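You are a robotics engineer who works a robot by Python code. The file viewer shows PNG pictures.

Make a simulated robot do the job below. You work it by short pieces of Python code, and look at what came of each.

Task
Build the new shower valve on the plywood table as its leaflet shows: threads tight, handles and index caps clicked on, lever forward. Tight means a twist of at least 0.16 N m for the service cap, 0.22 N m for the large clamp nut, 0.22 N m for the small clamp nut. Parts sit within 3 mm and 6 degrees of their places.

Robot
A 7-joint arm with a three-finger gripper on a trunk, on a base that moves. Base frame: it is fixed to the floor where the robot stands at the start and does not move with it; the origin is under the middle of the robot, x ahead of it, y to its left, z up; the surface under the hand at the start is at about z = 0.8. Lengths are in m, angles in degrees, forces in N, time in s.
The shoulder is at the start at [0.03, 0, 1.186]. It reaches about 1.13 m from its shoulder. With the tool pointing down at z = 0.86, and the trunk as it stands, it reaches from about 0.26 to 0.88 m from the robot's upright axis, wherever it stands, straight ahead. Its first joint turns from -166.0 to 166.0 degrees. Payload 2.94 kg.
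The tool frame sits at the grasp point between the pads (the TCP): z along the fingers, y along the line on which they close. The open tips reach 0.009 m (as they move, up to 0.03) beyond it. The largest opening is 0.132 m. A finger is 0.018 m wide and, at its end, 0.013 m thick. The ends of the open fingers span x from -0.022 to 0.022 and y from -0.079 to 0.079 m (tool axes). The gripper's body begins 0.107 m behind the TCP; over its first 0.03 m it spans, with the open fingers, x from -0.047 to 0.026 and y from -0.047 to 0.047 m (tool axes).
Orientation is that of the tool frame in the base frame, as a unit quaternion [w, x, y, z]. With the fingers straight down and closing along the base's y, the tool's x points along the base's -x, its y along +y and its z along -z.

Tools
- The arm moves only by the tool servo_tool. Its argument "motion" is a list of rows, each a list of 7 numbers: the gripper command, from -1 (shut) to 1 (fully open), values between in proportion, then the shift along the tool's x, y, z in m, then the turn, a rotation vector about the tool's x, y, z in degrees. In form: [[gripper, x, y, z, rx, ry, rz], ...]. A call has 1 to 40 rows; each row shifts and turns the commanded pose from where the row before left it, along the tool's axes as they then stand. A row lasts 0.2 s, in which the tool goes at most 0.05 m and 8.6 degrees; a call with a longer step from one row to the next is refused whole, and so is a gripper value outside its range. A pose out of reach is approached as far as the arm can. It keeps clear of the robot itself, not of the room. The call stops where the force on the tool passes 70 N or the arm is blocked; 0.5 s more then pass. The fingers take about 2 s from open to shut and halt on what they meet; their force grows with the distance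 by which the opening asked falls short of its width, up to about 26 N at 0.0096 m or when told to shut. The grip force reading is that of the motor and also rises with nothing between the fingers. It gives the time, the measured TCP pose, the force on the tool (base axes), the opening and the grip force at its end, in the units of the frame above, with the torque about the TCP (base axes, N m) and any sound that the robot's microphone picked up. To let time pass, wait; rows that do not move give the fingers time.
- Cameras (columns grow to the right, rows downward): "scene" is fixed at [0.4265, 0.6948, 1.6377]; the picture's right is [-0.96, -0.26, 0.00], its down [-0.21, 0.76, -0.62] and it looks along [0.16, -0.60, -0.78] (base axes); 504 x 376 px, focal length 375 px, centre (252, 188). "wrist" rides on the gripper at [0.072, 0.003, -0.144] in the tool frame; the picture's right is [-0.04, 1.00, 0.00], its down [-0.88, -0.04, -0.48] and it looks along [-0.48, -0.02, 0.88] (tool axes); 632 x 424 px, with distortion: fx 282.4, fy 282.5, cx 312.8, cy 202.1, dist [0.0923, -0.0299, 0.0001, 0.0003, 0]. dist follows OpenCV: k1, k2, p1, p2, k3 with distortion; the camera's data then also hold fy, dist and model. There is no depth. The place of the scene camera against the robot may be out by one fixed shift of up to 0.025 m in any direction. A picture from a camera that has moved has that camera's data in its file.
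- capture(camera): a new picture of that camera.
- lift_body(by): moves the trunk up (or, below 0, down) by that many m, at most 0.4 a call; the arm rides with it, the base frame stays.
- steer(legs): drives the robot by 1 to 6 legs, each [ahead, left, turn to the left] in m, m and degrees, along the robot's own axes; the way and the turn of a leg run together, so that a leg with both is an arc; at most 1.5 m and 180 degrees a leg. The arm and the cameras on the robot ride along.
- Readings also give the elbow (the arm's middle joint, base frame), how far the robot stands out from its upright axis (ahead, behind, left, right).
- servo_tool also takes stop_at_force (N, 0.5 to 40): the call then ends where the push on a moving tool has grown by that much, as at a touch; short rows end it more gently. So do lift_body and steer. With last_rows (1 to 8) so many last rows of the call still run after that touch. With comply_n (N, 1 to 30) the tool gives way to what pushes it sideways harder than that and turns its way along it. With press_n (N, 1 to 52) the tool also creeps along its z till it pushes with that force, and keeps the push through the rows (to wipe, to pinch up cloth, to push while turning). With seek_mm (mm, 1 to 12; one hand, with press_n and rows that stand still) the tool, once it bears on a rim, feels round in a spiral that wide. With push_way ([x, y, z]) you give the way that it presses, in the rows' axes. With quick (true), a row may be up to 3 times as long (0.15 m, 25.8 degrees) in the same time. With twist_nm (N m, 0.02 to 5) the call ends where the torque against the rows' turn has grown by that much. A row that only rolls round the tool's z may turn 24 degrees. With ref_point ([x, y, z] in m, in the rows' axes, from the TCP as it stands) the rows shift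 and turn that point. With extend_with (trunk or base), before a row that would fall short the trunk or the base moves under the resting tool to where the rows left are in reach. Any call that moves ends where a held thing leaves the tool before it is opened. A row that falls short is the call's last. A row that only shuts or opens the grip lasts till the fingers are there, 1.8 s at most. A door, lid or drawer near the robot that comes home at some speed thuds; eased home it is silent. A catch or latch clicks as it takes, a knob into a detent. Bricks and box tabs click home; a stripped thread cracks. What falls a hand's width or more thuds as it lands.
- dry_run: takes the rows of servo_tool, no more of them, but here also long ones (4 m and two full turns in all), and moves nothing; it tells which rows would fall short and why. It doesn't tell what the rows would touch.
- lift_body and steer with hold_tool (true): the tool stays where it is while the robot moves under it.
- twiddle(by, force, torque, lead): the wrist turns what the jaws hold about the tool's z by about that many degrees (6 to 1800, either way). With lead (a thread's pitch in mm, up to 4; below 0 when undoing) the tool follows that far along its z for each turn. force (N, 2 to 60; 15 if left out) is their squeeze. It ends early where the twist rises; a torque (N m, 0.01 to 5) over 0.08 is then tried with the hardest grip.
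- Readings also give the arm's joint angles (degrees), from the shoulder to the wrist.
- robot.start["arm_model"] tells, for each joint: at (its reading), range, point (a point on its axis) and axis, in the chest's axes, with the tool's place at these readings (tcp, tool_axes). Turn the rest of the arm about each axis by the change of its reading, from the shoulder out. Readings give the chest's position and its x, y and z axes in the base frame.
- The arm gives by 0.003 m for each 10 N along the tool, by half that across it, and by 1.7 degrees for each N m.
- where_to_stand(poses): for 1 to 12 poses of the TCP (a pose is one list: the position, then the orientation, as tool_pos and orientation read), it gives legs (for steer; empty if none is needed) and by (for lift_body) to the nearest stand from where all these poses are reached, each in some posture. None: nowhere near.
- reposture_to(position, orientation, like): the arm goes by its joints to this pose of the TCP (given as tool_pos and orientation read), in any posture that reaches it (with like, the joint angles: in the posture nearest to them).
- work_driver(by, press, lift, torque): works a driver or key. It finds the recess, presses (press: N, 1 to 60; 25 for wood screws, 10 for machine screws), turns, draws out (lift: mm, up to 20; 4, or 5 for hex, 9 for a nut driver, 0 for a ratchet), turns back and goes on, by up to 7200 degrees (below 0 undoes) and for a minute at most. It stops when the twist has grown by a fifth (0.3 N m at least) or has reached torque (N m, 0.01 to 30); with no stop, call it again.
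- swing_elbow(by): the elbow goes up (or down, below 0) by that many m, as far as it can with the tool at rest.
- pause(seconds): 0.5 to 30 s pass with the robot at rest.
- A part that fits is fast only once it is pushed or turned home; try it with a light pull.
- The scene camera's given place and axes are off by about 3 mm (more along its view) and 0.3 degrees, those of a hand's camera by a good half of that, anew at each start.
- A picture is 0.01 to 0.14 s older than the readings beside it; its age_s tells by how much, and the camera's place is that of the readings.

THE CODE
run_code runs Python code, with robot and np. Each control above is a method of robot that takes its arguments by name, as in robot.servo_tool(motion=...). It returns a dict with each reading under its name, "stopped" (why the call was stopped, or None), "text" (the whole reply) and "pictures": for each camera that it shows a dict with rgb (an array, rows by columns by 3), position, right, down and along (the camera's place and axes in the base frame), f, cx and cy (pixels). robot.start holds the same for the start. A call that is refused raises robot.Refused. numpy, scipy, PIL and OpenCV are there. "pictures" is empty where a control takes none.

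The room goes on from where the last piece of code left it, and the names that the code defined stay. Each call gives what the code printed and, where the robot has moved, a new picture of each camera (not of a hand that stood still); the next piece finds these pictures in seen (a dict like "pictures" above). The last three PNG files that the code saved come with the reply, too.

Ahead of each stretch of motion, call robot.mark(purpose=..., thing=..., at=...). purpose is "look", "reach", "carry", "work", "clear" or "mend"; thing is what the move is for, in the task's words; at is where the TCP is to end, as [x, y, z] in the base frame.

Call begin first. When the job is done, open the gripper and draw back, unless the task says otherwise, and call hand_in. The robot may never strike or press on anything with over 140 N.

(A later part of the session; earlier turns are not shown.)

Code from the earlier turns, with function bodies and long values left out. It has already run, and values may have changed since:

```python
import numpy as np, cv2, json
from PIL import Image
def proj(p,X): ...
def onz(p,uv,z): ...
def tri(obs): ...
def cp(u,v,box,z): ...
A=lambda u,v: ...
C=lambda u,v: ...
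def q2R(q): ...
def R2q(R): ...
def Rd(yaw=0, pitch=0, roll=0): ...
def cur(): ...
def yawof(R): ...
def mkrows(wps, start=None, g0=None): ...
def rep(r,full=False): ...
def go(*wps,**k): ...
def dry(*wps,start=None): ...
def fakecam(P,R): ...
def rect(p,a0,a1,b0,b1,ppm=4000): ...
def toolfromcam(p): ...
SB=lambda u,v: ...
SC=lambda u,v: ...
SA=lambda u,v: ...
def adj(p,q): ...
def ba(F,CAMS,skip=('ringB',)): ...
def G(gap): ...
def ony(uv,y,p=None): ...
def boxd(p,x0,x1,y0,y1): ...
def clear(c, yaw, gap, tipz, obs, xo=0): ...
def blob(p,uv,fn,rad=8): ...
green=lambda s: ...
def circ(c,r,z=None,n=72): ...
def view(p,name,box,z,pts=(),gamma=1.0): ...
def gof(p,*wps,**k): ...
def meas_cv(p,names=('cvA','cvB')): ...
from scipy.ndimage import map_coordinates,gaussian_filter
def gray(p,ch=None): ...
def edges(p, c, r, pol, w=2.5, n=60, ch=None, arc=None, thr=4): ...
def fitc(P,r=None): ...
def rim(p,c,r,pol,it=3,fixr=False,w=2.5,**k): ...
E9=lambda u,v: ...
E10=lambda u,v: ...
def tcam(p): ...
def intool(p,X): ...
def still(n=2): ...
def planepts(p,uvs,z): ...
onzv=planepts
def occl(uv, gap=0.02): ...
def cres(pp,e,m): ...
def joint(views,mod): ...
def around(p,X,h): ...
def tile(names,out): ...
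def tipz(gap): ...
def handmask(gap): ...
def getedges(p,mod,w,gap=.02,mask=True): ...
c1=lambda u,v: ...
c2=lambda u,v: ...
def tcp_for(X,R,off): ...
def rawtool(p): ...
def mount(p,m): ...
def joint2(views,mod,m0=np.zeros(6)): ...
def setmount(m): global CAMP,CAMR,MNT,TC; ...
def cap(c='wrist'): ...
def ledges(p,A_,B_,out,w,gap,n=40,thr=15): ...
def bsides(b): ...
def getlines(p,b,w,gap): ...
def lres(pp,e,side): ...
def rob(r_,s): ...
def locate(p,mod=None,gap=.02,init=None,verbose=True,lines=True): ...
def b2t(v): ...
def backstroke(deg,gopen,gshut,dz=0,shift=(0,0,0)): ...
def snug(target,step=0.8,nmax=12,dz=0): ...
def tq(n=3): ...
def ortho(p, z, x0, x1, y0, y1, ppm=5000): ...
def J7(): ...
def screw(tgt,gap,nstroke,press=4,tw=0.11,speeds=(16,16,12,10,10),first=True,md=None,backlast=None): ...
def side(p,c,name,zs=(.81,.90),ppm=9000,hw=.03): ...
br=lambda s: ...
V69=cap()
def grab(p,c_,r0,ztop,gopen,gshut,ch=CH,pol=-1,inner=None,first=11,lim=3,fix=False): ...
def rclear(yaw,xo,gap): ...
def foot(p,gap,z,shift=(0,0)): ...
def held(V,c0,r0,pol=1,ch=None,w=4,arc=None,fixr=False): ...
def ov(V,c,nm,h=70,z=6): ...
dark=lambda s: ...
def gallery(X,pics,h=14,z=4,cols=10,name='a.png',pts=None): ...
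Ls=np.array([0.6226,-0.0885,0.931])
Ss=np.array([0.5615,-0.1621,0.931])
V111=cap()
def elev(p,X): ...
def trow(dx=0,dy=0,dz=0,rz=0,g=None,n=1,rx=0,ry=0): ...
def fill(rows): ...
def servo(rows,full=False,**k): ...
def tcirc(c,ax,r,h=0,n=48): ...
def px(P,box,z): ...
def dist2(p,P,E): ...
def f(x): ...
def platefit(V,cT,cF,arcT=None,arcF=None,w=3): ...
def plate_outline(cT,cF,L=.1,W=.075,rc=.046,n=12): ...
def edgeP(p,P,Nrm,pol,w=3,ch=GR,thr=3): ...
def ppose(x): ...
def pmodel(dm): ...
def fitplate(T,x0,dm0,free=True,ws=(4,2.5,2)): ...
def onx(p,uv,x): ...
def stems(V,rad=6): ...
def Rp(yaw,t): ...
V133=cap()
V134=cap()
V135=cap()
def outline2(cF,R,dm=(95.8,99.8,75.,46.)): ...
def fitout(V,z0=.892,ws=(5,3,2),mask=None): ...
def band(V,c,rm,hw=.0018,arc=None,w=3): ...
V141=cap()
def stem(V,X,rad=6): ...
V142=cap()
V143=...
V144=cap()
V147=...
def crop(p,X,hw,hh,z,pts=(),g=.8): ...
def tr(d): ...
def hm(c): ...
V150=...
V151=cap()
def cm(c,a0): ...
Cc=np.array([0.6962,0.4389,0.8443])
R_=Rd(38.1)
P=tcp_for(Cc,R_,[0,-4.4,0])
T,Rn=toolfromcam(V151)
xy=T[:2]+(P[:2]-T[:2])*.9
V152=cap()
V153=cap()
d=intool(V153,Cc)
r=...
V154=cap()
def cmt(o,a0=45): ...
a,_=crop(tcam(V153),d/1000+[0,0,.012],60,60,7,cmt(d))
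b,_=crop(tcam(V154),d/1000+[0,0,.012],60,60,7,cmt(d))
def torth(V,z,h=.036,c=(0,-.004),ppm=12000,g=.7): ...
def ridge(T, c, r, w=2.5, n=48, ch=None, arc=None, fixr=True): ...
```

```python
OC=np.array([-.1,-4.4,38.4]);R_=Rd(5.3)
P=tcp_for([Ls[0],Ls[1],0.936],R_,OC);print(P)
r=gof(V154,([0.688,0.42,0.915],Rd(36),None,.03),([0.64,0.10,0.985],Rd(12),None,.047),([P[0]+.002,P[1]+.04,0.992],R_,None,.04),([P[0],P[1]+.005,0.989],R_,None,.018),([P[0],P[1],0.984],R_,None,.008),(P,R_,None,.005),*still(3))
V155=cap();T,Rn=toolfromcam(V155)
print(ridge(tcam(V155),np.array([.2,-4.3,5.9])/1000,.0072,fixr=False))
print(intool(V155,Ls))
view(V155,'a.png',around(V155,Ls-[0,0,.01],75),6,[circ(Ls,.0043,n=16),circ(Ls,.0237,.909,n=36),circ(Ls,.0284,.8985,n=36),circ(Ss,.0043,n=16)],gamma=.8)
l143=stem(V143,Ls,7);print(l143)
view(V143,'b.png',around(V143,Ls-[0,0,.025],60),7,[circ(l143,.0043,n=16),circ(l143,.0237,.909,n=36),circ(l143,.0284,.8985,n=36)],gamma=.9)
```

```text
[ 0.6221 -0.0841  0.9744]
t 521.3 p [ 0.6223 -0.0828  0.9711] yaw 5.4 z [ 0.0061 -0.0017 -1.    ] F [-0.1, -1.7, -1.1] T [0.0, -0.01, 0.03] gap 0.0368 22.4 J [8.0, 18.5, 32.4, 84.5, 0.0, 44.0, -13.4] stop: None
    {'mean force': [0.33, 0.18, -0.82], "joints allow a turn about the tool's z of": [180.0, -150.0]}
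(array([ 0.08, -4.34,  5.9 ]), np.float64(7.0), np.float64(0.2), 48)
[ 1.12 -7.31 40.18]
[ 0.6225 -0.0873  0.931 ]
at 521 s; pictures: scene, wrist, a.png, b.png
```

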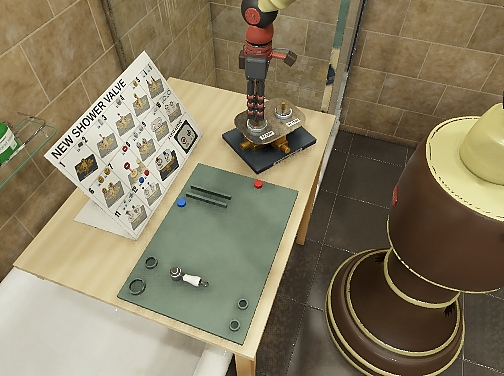

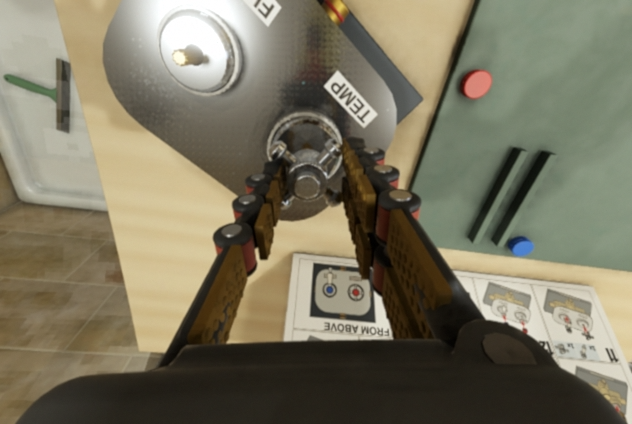

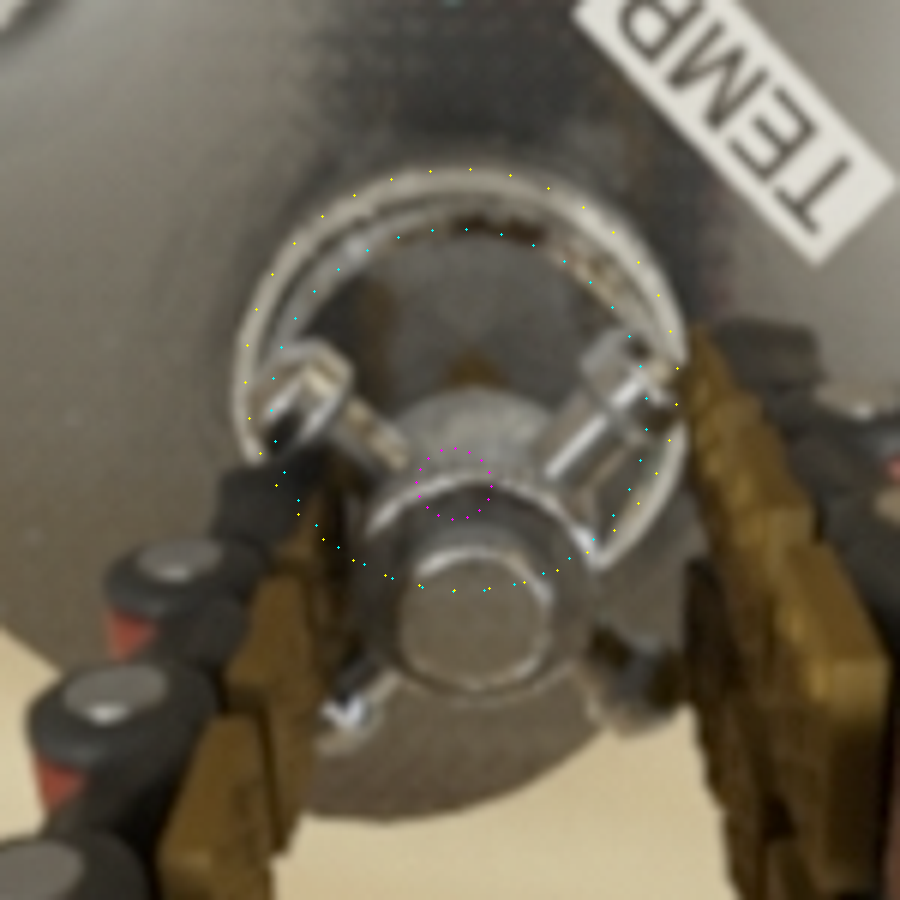

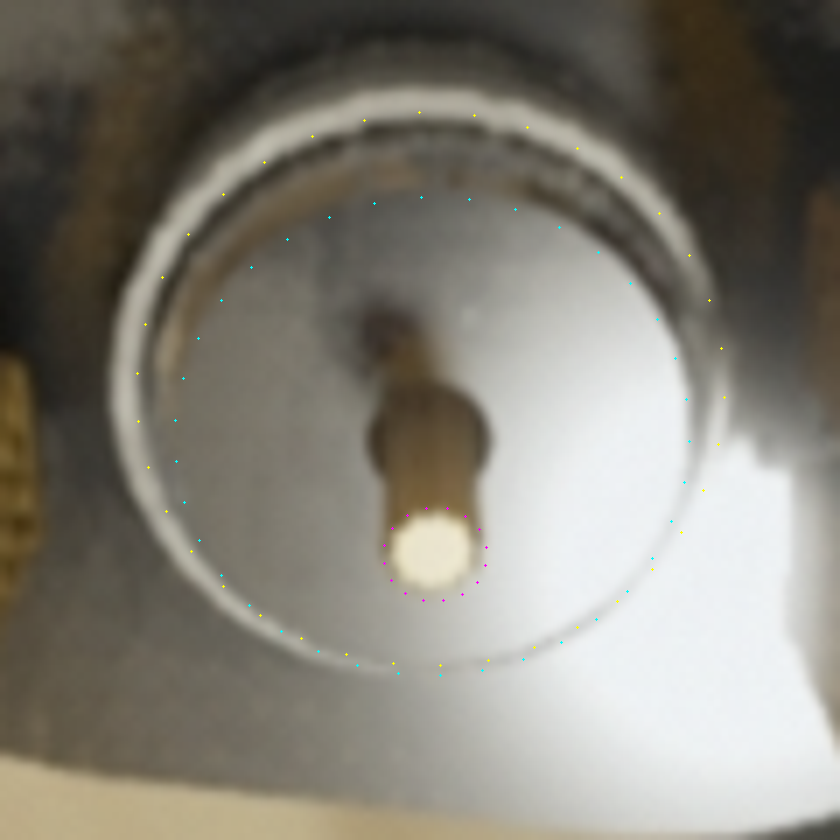

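```python
def ringc(V,X,r=.0284,arc=None):
    c,rr,e,n=ridge(V,[X[0],X[1],.8985],r,w=3,n=72,arc=arc,fixr=True);return c/1000,e,n
c143,e,n=ringc(V143,Ls,arc=[(130,330)]);st143=onz(V143,px([(431,551)],around(V143,Ls-[0,0,.025],60)[:2],7)[0],.931);print(c143,e,n,st143,(st143-c143)[:2]*1000)
DL=(st143-c143)[:2]
c155,e,n=ringc(V155,Ls,arc=[(100,275)]);print(c155,e,n)
La=np.r_[c155[:2]+DL,.931];print('by ring',intool(V155,La))
s155=stem(V155,Ss,6);print('by S stem',intool(V155,s155+Ls-Ss))
view(V155,'a.png',(150,0,260,110),6,[circ(s155,.0043,n=16),circ(s155,.0244,.8985,n=36)],gamma=1.2)
```

```text
[ 0.6227 -0.0882  0.8985] 0.4 40 [ 0.6225 -0.0878  0.931 ] [-0.1902  0.4595]
[ 0.6237 -0.0884  0.8985] 0.38 35
by ring [ 0.2  -6.8  40.18]
by S stem [ 0.28 -6.75 40.18]
at 521 s; pictures: a.png
```

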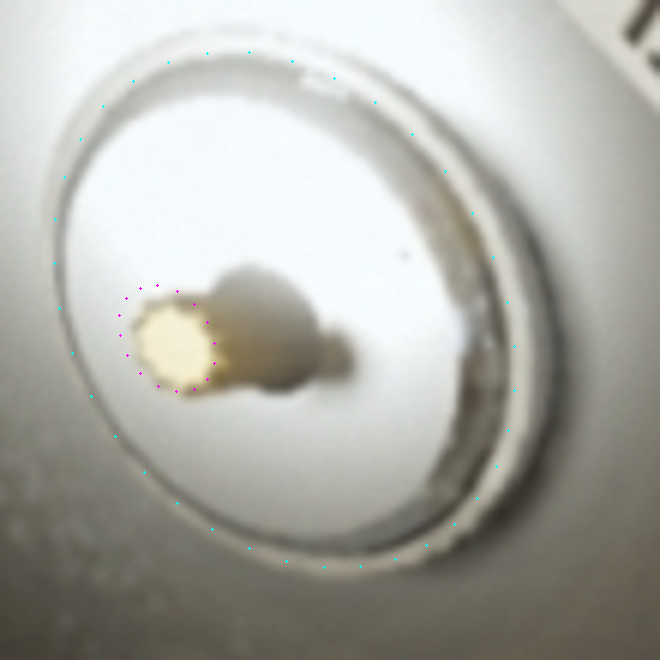

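```python
r=servo(trow(.2,-1.9,0,n=2)+trow(n=3),stop_at_force=4)
V156=cap();c156,e,n=ringc(V156,Ls,arc=[(100,275)]);La=np.r_[c156[:2]+DL,.931];print('by ring',intool(V156,La),e,n)
def teeth(V,X):
    c=stem(V,X,7);I=gray(V,[.5,.5,0]);a=np.radians(np.arange(0,360,2.));out=[]
    v=np.mean([map_coordinates(I,proj(V,np.stack([c[0]+rr*np.cos(a),c[1]+rr*np.sin(a),np.full_like(a,.931)],1))[:,::-1].T,order=3) for rr in(.003,.0034,.0038)],0)
    F=np.array([np.sum(v*np.exp(-1j*k*a)) for k in range(6,21)])/len(a)*2;k=np.argmax(np.abs(F));n=k+6
    return n,round(abs(F[k]),1),round((-np.degrees(np.angle(F[k]))/n-50.3+180/n)%(360/n)-180/n,1)
for nm,V,X in (('S134',V134,Ss),('S135',V135,Ss),('S133',V133,Ss),('L111',V111,Ls),('L142',V142,Ls),('L143',V143,Ls),('L141',V141,Ls)): print(nm,teeth(V,X))
```

```text
t 522.4 p [ 0.6231 -0.0839  0.9702] yaw 5.3 z [ 0.0081 -0.0016 -1.    ] F [-0.2, 0.5, -0.7] T [0.01, -0.02, 0.01] gap 0.0368 22.4 J [8.3, 18.5, 32.4, 84.5, 0.1, 44.0, -13.7] stop: None
    {'mean force': [0.26, 0.16, -0.46], "joints allow a turn about the tool's z of": [180.0, -150.0]}
by ring [ 0.14 -4.08 39.05] 0.41 33
S134 (np.int64(10), np.float64(6.5), np.float64(-16.0))
S135 (np.int64(10), np.float64(7.5), np.float64(-15.8))
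S133 (np.int64(10), np.float64(6.2), np.float64(-16.2))
L111 (np.int64(10), np.float64(8.3), np.float64(-1.6))
L142 (np.int64(10), np.float64(7.2), np.float64(-1.1))
L143 (np.int64(10), np.float64(4.2), np.float64(-2.9))
L141 (np.int64(10), np.float64(4.2), np.float64(-1.8))
at 522 s; pictures: scene, wrist
```

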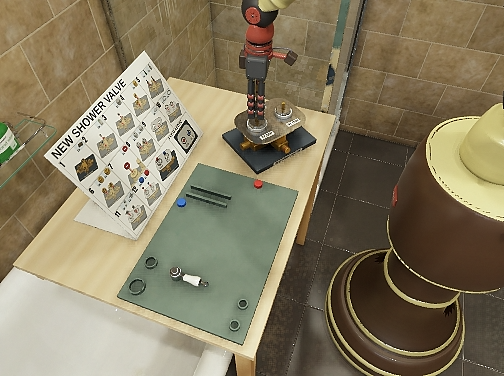

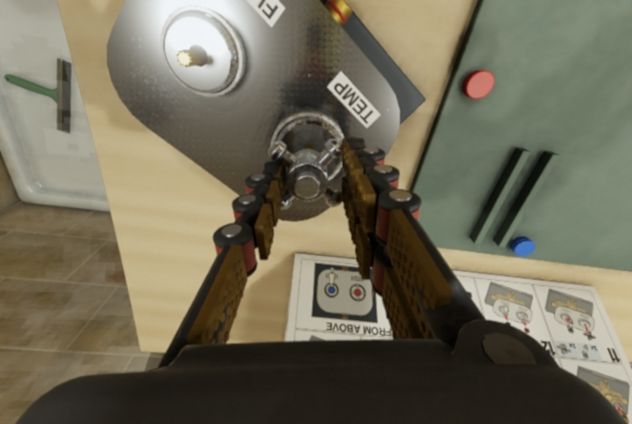

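```python
robot.mark(purpose='work',thing='cross handle',at=[0.6225,-0.084,0.949])
r=servo(trow(.1,.1,6,n=4,ry=.3)+trow(0,0,18,n=6),stop_at_force=6,full=False)
print([l for l in r['text'].split('\n') if 'sound' in l or 'hear' in l])
V157=cap();c157,e,n=ringc(V157,Ls,arc=[(110,260)]);La=np.r_[c157[:2]+DL,.931];print('by ring',intool(V157,La),e,n,ridge(tcam(V157),np.array([.2,-4.3,5.9])/1000,.0072,fixr=False))
view(V157,'a.png',around(V157,Ls-[0,0,.01],70),6,[circ(La,.0237,.909,n=36),circ(La,.0284,.8985,n=36)],gamma=.8)
```

```text
t 524.2 p [ 0.6218 -0.085   0.9667] yaw 5.4 z [ 0.002   0.0001 -1.    ] F [0.8, 1.5, 0.4] T [0.06, 0.0, -0.01] gap 0.0368 22.3 J [8.3, 19.0, 32.4, 84.2, 0.1, 44.0, -13.8] stop: stopped in row 6: the force on the tool changed by as much as was asked; the commanded pose now lies on the row's line, as far along as the tool got
    {"joints allow a turn about the tool's z of": [180.0, -150.0], 'stopped in row 6': "the force on the tool changed by as much as was asked; the commanded pose now lies on the row's line, as far along as the tool got"}
[]
by ring [-0.03 -4.18 35.66] 0.4 30 (array([ 0.13, -4.38,  5.9 ]), np.float64(6.99), np.float64(0.25), 48)
at 524 s; pictures: scene, wrist, a.png
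```

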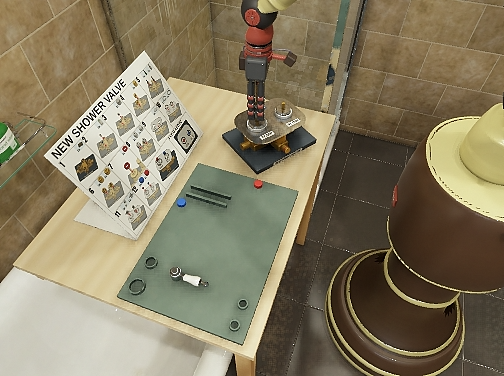

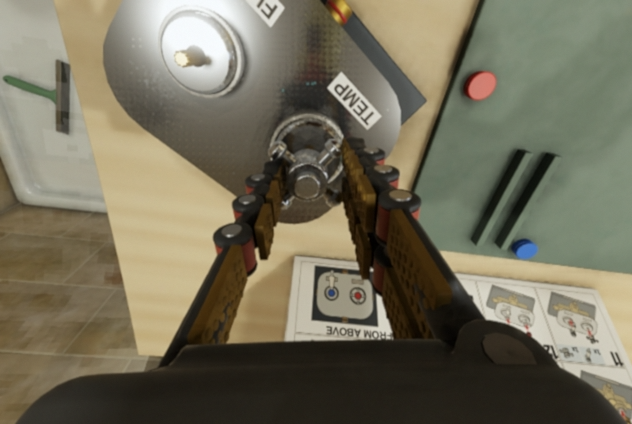

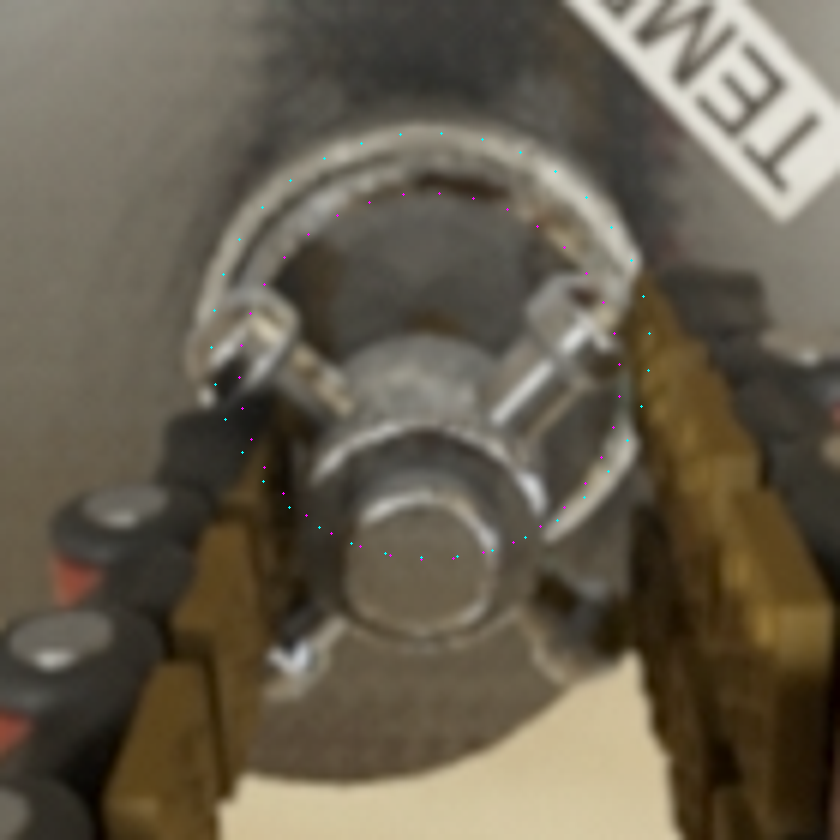

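```python
r=servo(trow(n=5),press_n=20,seek_mm=2,full=True)
V158=cap();c158,e,n=ringc(V158,Ls,arc=[(110,260)]);La=np.r_[c158[:2]+DL,.931];print('by ring',intool(V158,La),e,n,ridge(tcam(V158),np.array([.2,-4.3,5.9])/1000,.0072,fixr=False))
view(V158,'a.png',around(V158,Ls-[0,0,.01],70),6,[circ(La,.0237,.909,n=36),circ(La,.0284,.8985,n=36)],gamma=.8)
```

```text
t 527.5 p [ 0.624  -0.0833  0.9436] yaw 5.3 z [-0.0058 -0.0043 -1.    ] F [-1.6, 0.3, -0.2] T [-0.06, 0.01, -0.01] gap 0.0368 22.4 J [8.0, 20.8, 33.2, 83.5, -0.4, 42.4, -13.0] stop: stopped in row 5: it sank and bears again, or is held from two sides; the commanded pose is now the measured one
    {'mean force': [-0.33, 1.09, 6.66], "joints allow a turn about the tool's z of": [180.0, -150.0], 'the tool went since the first touch': [0.0004, 0.0007, -0.0221], 'heard': 'snap', 'stopped in row 5': 'it sank and bears again, or is held from two sides; the commanded pose is now the measured one'}
t: 527.5
tool_pos: [0.624, -0.0833, 0.9436]
orientation: [-0.003, -0.046, 0.999, -0.002]
wrist_force: [-1.6, 0.3, -0.2]
mean force: [-0.33, 1.09, 6.66]
ft_torque: [-0.06, 0.01, -0.01]
finger_gap: 0.0368
grasp_force: 22.4
joint angles: [8.0, 20.8, 33.2, 83.5, -0.4, 42.4, -13.0]
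elbow: [0.3113, -0.0406, 1.4921]
joints allow a turn about the tool's z of: [180.0, -150.0]
the tool went since the first touch: [0.0004, 0.0007, -0.0221]
trunk travel left (down, up): [-0.25, 0.29]
robot x, y, heading: [0.0021, 0.0008, -0.0]
stands out: [0.681, 0.27, 0.273, 0.27]
chest position: [0.0061, 0.0007, 1.185]
chest axes: [[1.0, 0.0, -0.0049], [0.0, 1.0, -0.0003], [0.0049, 0.0003, 1.0]]
heard: snap
stopped in row 5: it sank and bears again, or is held from two sides; the commanded pose is now the measured one
by ring [ 0.53 -5.84 13.81] 0.46 27 (array([-0.99, -4.75,  5.9 ]), np.float64(7.13), np.float64(0.21), 48)
at 527 s; pictures: scene, wrist, a.png
```

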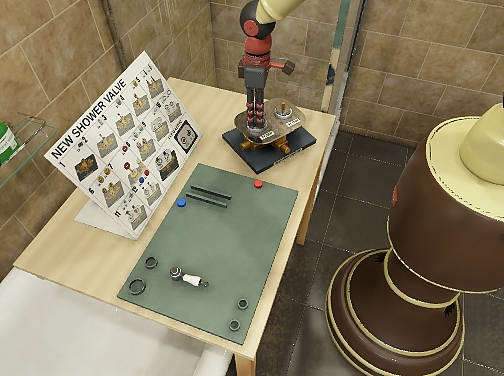

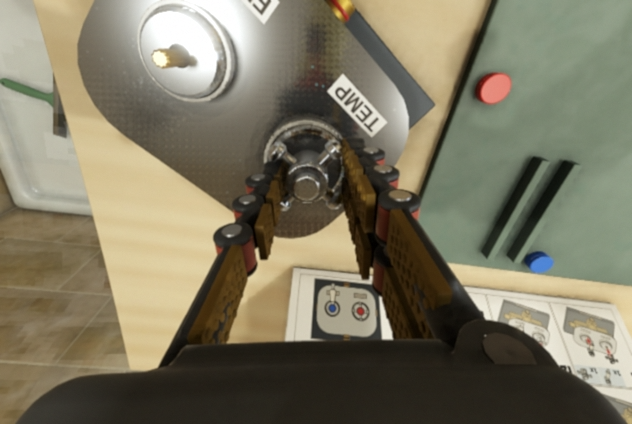

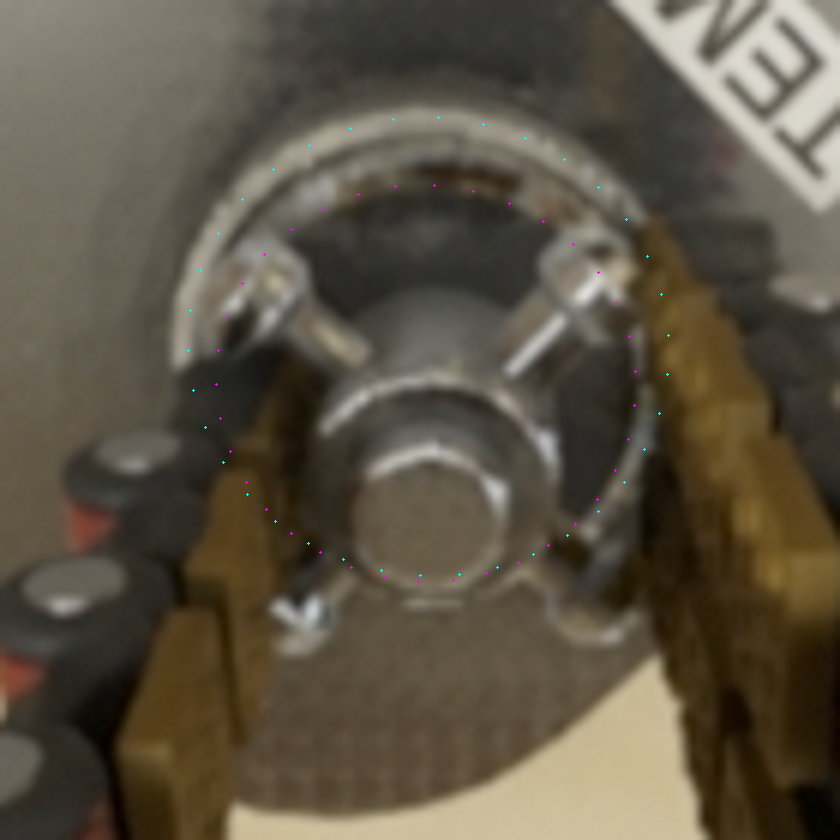

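```python
r=servo(trow(0,0,-4,n=4),stop_at_force=4)
print(r.get('heard'))
V159=cap();print(ridge(tcam(V159),np.array([-1,-4.7,5.9])/1000,.0072,fixr=False))
```

```text
t 528.6 p [ 0.624  -0.0833  0.9436] yaw 5.3 z [-0.0038 -0.0042 -1.    ] F [-0.2, 0.3, -2.6] T [0.0, 0.02, 0.03] gap 0.0368 22.2 J [8.0, 20.7, 33.2, 83.6, -0.4, 42.3, -13.0] stop: stopped in row 3: the force on the tool changed by as much as was asked; the commanded pose now lies on the row's line, as far along as the tool got
    {"joints allow a turn about the tool's z of": [180.0, -150.0], 'stopped in row 3': "the force on the tool changed by as much as was asked; the commanded pose now lies on the row's line, as far along as the tool got"}
None
(array([-0.99, -4.75,  5.9 ]), np.float64(7.14), np.float64(0.2), 48)
at 529 s; pictures: scene, wrist
```

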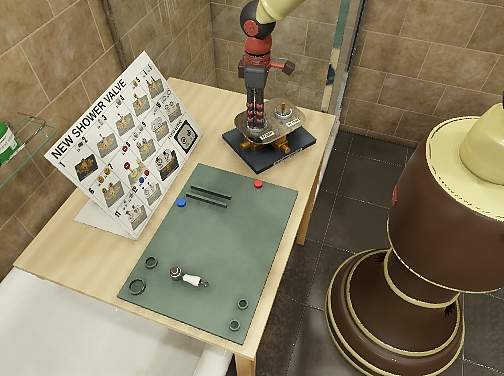

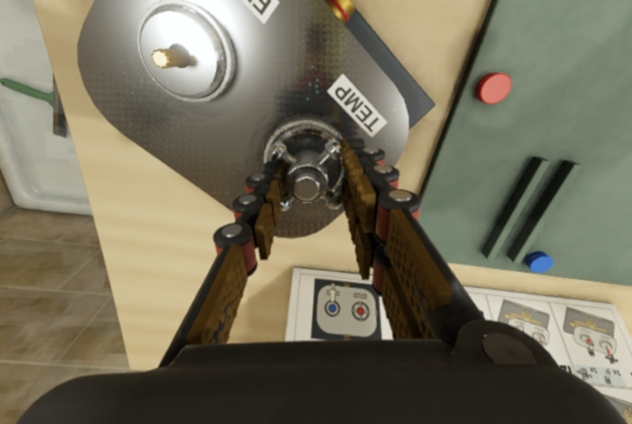

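```python
robot.mark(purpose='clear',thing='cross handle',at=[0.624,-0.0833,0.985])
r=servo(trow(g=G(.049))+trow(0,0,-12,n=1))
Lv=np.array([0.6935,0.3867,0.8443]);R_=Rd(-4.5)
if not r['stopped'] and r['finger_gap']>.045:
    V160=cap()
    robot.mark(purpose='reach',thing='lever handle',at=[Lv[0],Lv[1],0.85])
    r=gof(V160,([0.6242,-0.082,0.987],Rd(5),None,.02),([0.636,0.0,0.995],Rd(3),None,.045),([0.687,0.35,0.94],R_,G(.040),.047),([Lv[0]-.001,Lv[1],0.908],R_,None,.03),([Lv[0]-.001,Lv[1],0.886],R_,None,.012),*still(3))
V161=cap();d=intool(V161,Lv);print(d)
b=ridge(tcam(V161),d/1000,.0072,w=3.5,fixr=False);h=ridge(tcam(V161),d/1000+[0,0,.0068],.0124,w=3.5,fixr=False);print(b,h)
Image.fromarray(torth(V161,d[2]/1000+.017,h=.055,c=(.035,0),ppm=8000,g=.9)).save('a.png')
Image.fromarray(ortho(V160,.9245,.575,.675,-.139,-.039,8000)).save('b.png')
```

```text
t 530.2 p [ 0.6227 -0.0839  0.9559] yaw 5.3 z [ 0.0022 -0.0039 -1.    ] F [-0.1, 0.6, 0.1] T [0.01, -0.01, -0.02] gap 0.0488 0.0 J [8.1, 19.5, 32.9, 84.2, -0.2, 42.8, -13.3] stop: None
    {"joints allow a turn about the tool's z of": [180.0, -150.0]}
t 534.8 p [0.6937 0.3865 0.884 ] yaw -4.7 z [-0.0078  0.0043 -1.    ] F [0.3, 1.2, 0.0] T [-0.01, -0.01, 0.0] gap 0.0398 0.0 J [-30.0, 50.3, 21.2, 53.2, 0.5, 55.1, 34.4] stop: None
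    {'mean force': [0.12, 0.13, 0.0], "joints allow a turn about the tool's z of": [130.0, -200.0]}
[-0.36 -1.48 40.39]
(array([ 0.08,  0.46, 40.39]), np.float64(7.31), np.float64(0.21), 48) (array([-0.78,  0.57, 47.19]), np.float64(12.75), np.float64(0.35), 45)
at 535 s; pictures: scene, wrist, a.png, b.png
```

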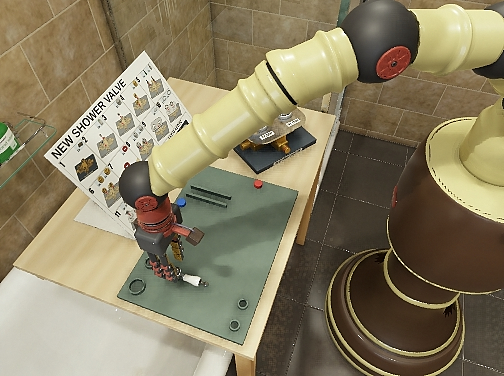

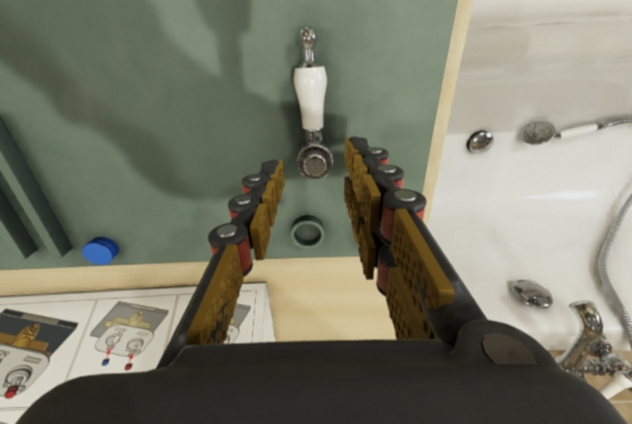

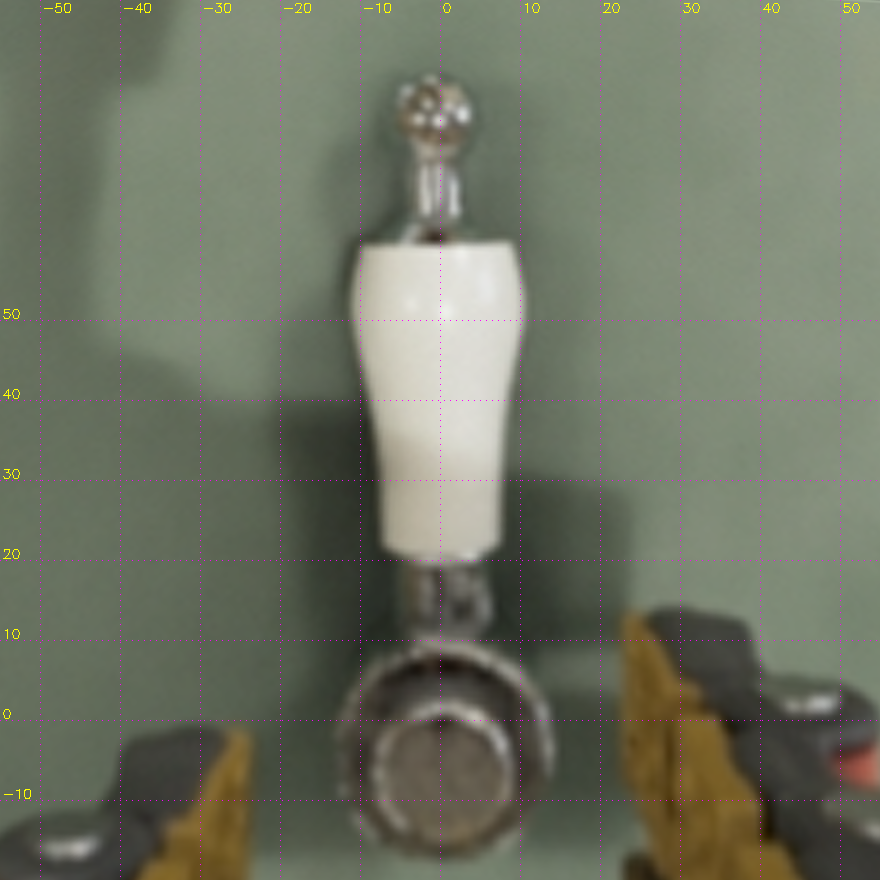

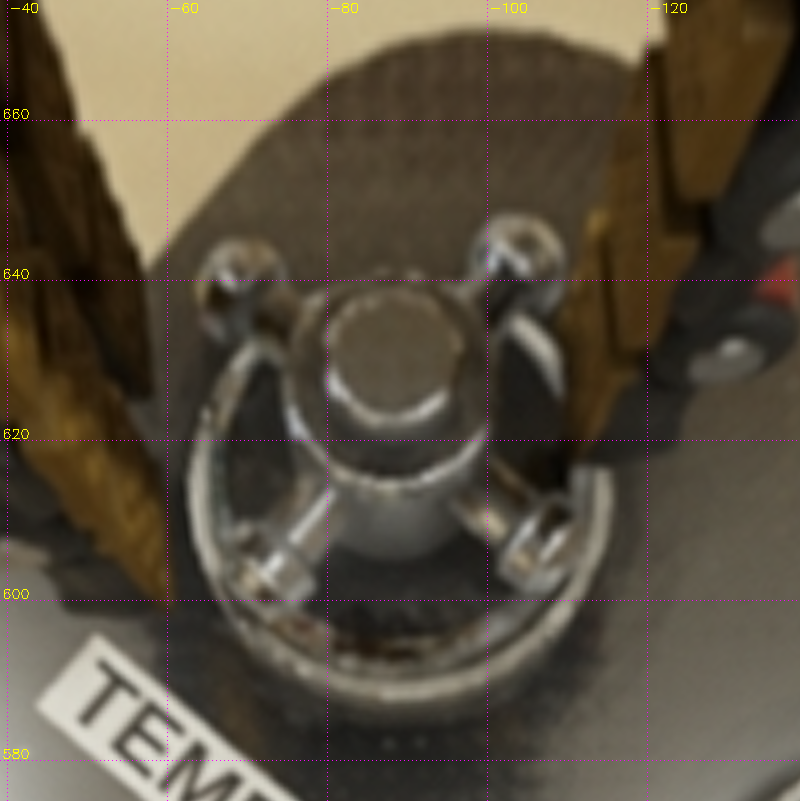

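```python
T,Rn=toolfromcam(V161);Lv=T+Rn.apply(np.array([-.3,.5,40.39])/1000);print(Lv);R_=Rd(-3.9)
r=gof(V161,([Lv[0],Lv[1],0.868],R_,None,.008),([Lv[0],Lv[1],0.850],R_,None,.006),*still(2),stop_at_force=4)
V162=cap();d=intool(V162,Lv);print(d)
b=ridge(tcam(V162),d/1000,.0072,w=3.5,fixr=False);h=ridge(tcam(V162),d/1000+[0,0,.0068],.0124,w=3.5,fixr=False);print(b,h)
Image.fromarray(torth(V162,d[2]/1000+.017,h=.055,c=(.035,0),ppm=8000,g=.9)).save('a.png')
```

```text
[0.6936 0.3887 0.8443]
t 536.7 p [0.6944 0.3869 0.8526] yaw -3.7 z [ 0.0001  0.004  -1.    ] F [0.5, -0.7, 0.3] T [0.02, 0.01, 0.0] gap 0.0398 0.0 J [-30.1, 52.8, 21.8, 52.1, 0.3, 52.7, 33.6] stop: None
    {'mean force': [0.14, -0.03, -0.35], "joints allow a turn about the tool's z of": [130.0, -200.0]}
[1.13 1.33 6.74]
(array([ 1.64, -0.51,  6.74]), np.float64(7.03), np.float64(0.25), 48) (array([ 0.8 , -0.43, 13.54]), np.float64(12.55), np.float64(0.37), 43)
at 537 s; pictures: scene, wrist, a.png
```

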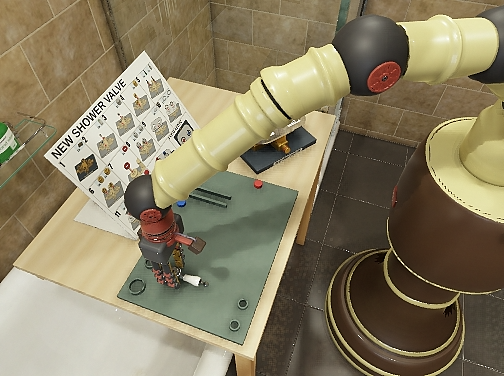

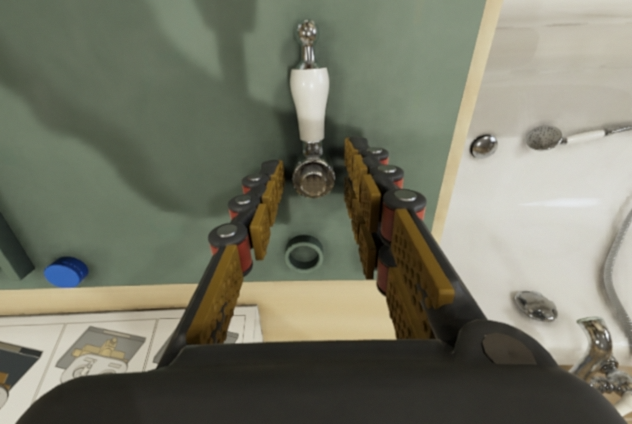

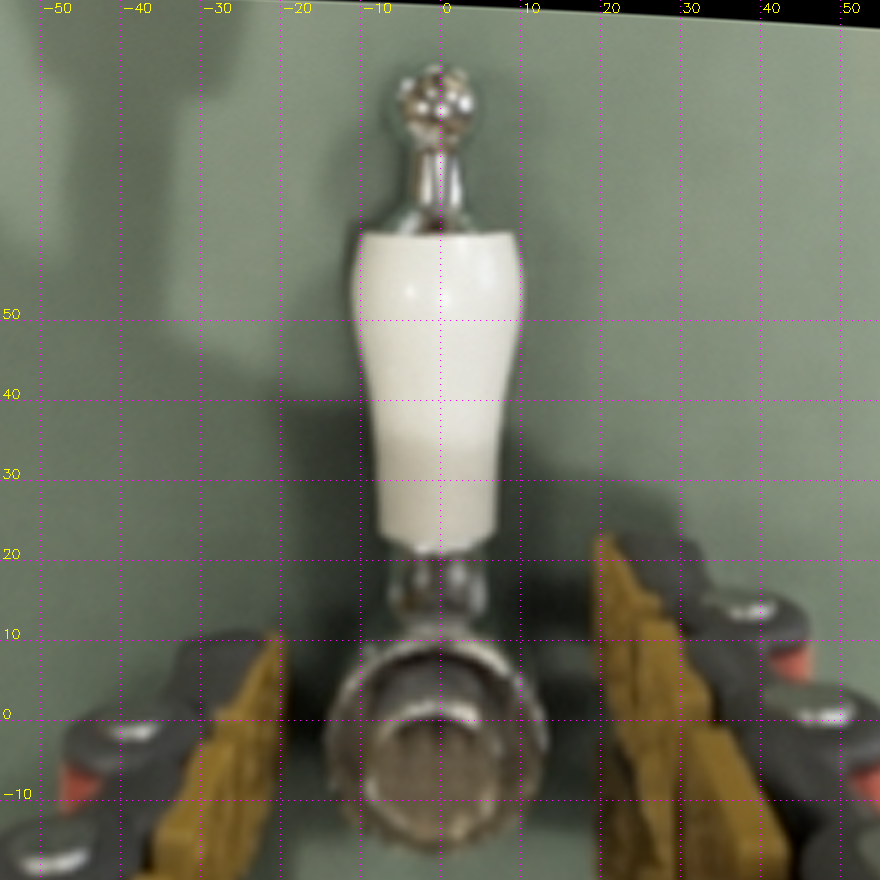

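```python
Xb=np.array([0.617,0.393,0.828]);ims=[]
for V in (V144,V147,V151,V161,V162,V69):
    u,v=proj(V,Xb)[0];print(round(u),round(v))
    if 20<u<610 and 5<v<330:
        u,v=int(u),int(v);box=(u-20,v-20,u+20,v+20);view(V,'t.png',box,8,[np.array([Xb,Xb-[0,0,.005]])],gamma=.9);ims.append(np.array(Image.open('t.png')));print(box)
Image.fromarray(np.hstack(ims)).save('d.png')
```

```text
290 208
(270, 187, 310, 227)
288 228
(268, 207, 308, 247)
326 2
306 35
(286, 15, 326, 55)
309 29
(289, 9, 329, 49)
557 108
(536, 88, 576, 128)
at 537 s; pictures: t.png, d.png
```

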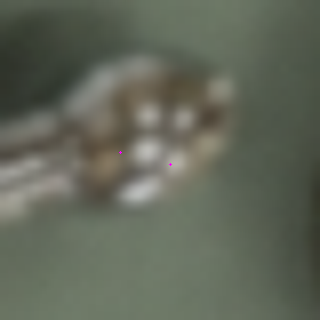

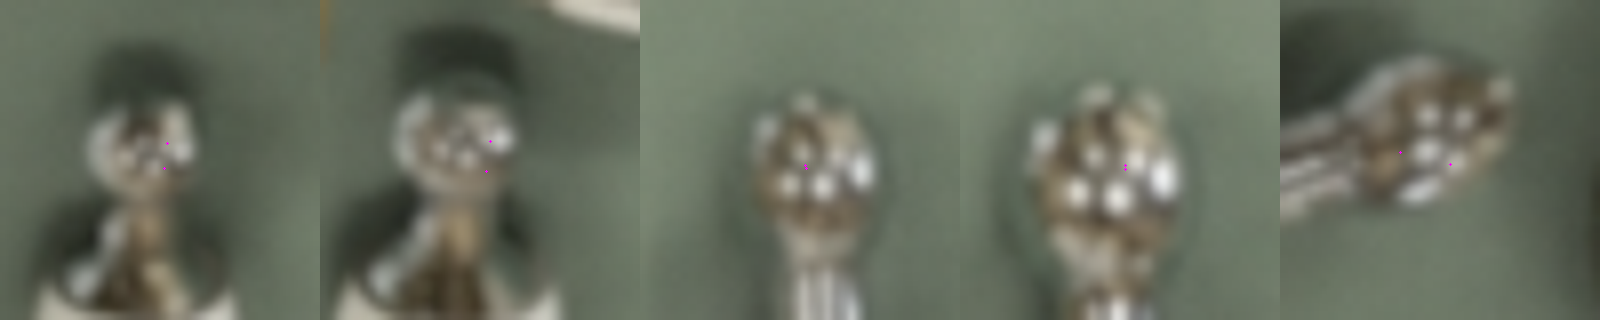

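```python
r=servo(trow(.7,-.3,1.0,g=G(.034))+trow(g=G(.012))+trow()+trow())
V163=cap();d=intool(V163,Lv);print(d,ridge(tcam(V163),[0,0,d[2]/1000],.0072,w=3.5,fixr=False),ridge(tcam(V163),[0,0,d[2]/1000+.0068],.0124,w=3.5,fixr=False))
if not r['stopped'] and r['grasp_force']>20:
    robot.mark(purpose='carry',thing='lever handle',at=[0.5615,-0.1621,0.972])
    r=servo(trow(0,0,-15,n=3))
V164=cap();print(ridge(tcam(V164),[0,0,d[2]/1000],.0072,w=3.5,fixr=False),ridge(tcam(V164),[0,0,d[2]/1000+.0068],.0124,w=3.5,fixr=False))
Image.fromarray(np.hstack([torth(V,d[2]/1000+.019,h=.055,c=(.035,0),ppm=8000,g=.9)[:,150:-150] for V in (V162,V163,V164)])).save('a.png')
```

```text
t 538.2 p [0.6943 0.3865 0.8505] yaw -3.7 z [ 0.  0. -1.] F [-0.6, -1.3, 0.5] T [-0.05, 0.07, 0.02] gap 0.0251 25.6 J [-30.1, 53.2, 21.7, 51.9, 0.2, 52.9, 33.6] stop: None
    {'mean force': [-0.71, -1.39, 1.15], "joints allow a turn about the tool's z of": [130.0, -200.0]}
[0.67 2.76 6.37] (array([1.19, 0.21, 6.37]), np.float64(7.25), np.float64(0.22), 45) (array([ 0.03,  0.2 , 13.17]), np.float64(12.72), np.float64(0.26), 43)
t 539.2 p [0.6953 0.3877 0.8638] yaw -3.8 z [ 0.0001  0.002  -1.    ] F [0.6, -0.1, -0.5] T [-0.01, -0.02, 0.01] gap 0.0251 25.4 J [-30.1, 51.8, 21.6, 52.6, 0.2, 53.5, 33.7] stop: None
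    {"joints allow a turn about the tool's z of": [130.0, -200.0]}
(array([1.14, 0.18, 6.37]), np.float64(7.31), np.float64(0.28), 44) (array([-0.05,  0.24, 13.17]), np.float64(12.81), np.float64(0.23), 45)
at 539 s; pictures: scene, wrist, a.png
```

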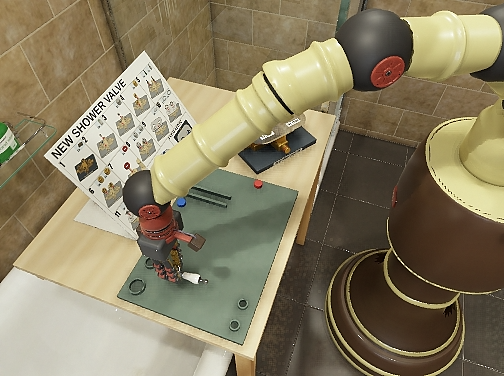

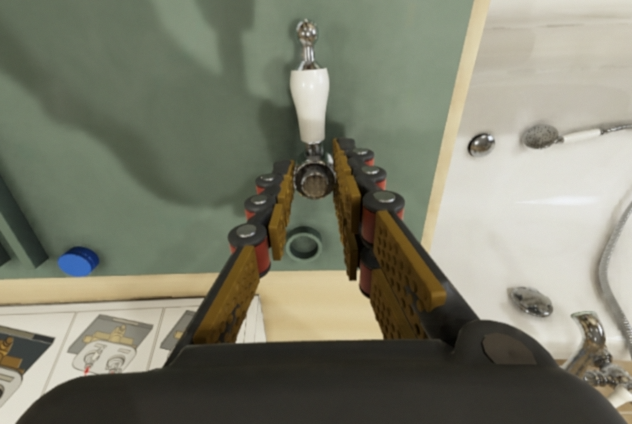

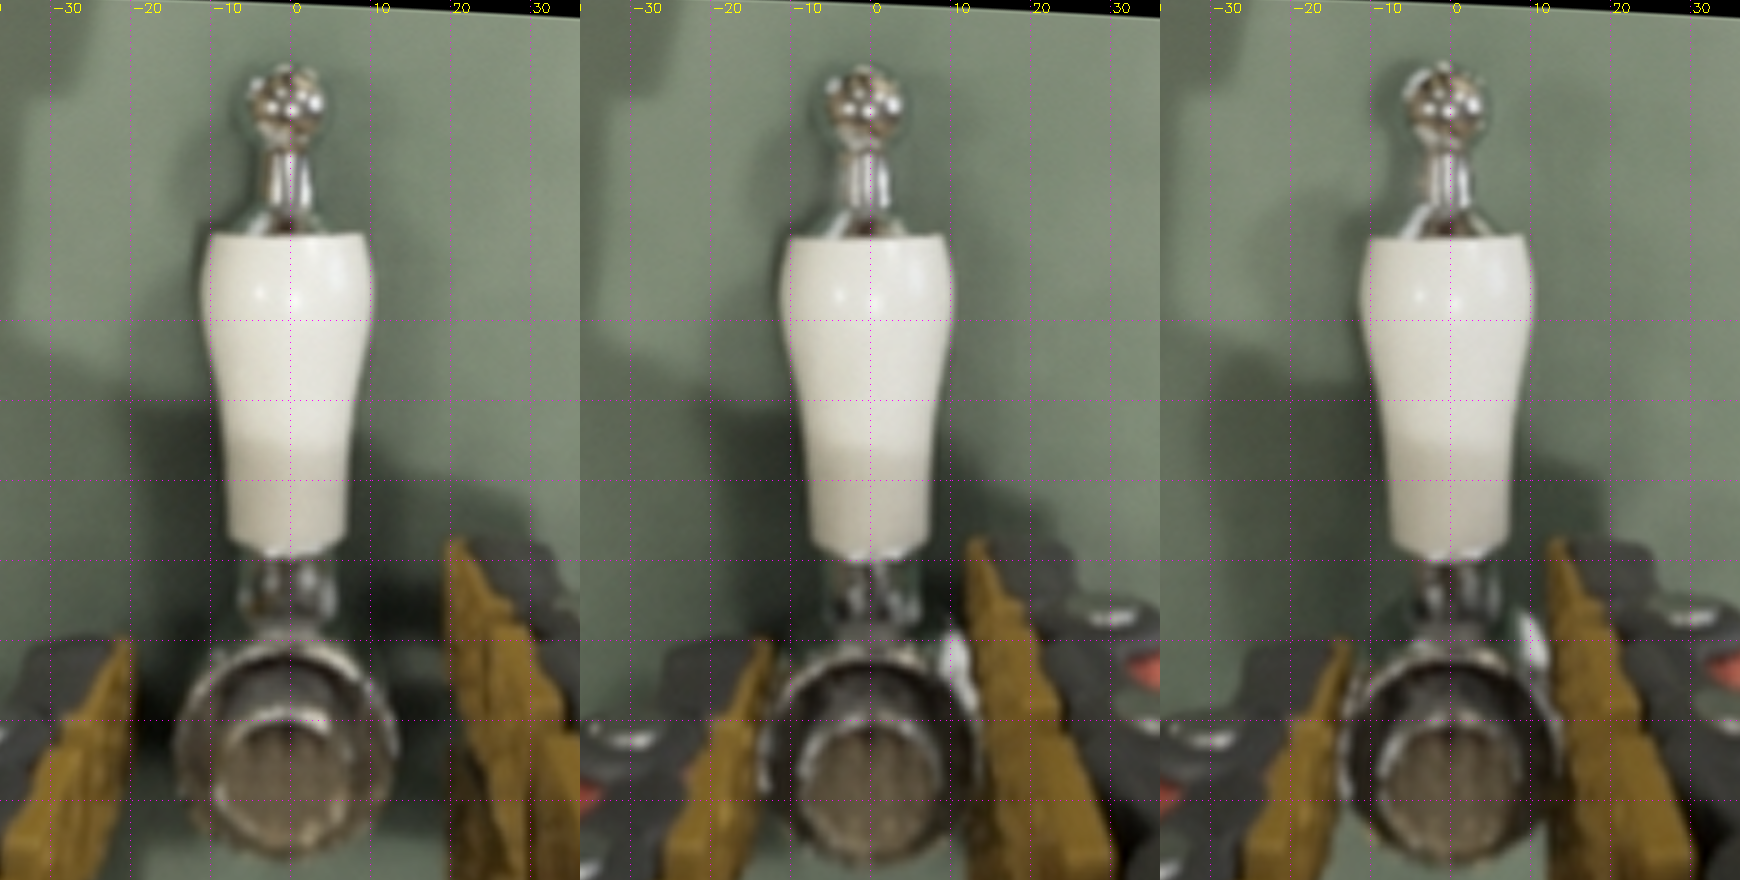

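```python
OL=np.array([.2,.2,38.6]);R_=Rd(-40.3)
P=tcp_for([Ss[0],Ss[1],0.937],R_,OL);print(P)
r=gof(V164,([0.685,0.36,0.915],Rd(-6),None,.03),([0.59,0.04,0.99],Rd(-32),None,.047),([P[0]+.003,P[1]+.05,0.997],R_,None,.04),([P[0],P[1]+.005,0.992],R_,None,.018),([P[0],P[1],0.986],R_,None,.008),(P,R_,None,.005),*still(3))
V165=cap();T,Rn=toolfromcam(V165)
c150,e,n=ringc(V150,Ss,r=.0244,arc=[(110,260)]);print(c150,e,n)
c165,e,n=ringc(V165,Ss,r=.0244,arc=[(60,115),(165,220)]);print(c165,e,n,intool(V165,np.r_[c165[:2],.931]),intool(V165,Ss))
view(V165,'a.png',around(V165,Ss-[0,0,.01],70),6,[circ(c165,.0043,.931,n=16),circ(c165,.020,.909,n=36),circ(c165,.0244,.8985,n=36)],gamma=.8)
view(V150,'b.png',around(V150,Ss-[0,0,.02],55),7,[circ(c150,.0043,.931,n=16),circ(c150,.020,.909,n=36),circ(c150,.0244,.8985,n=36)],gamma=.8)
```

```text
[ 0.5615 -0.1624  0.9756]
t 544.6 p [ 0.5596 -0.1625  0.976 ] yaw -40.7 z [ 0.0026  0.0012 -1.    ] F [0.5, -0.1, -0.9] T [-0.02, -0.02, -0.02] gap 0.0251 25.5 J [17.3, 12.6, 34.3, 91.2, 0.0, 41.6, 23.4] stop: None
    {'mean force': [0.11, -0.19, -0.7], "joints allow a turn about the tool's z of": [140.0, -190.0]}
[ 0.5616 -0.1623  0.8985] 0.53 29
[ 0.5617 -0.1612  0.8985] 0.33 20 [-1.24  2.92 45.69] [-1.67  2.13 45.7 ]
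at 545 s; pictures: scene, wrist, a.png, b.png
```

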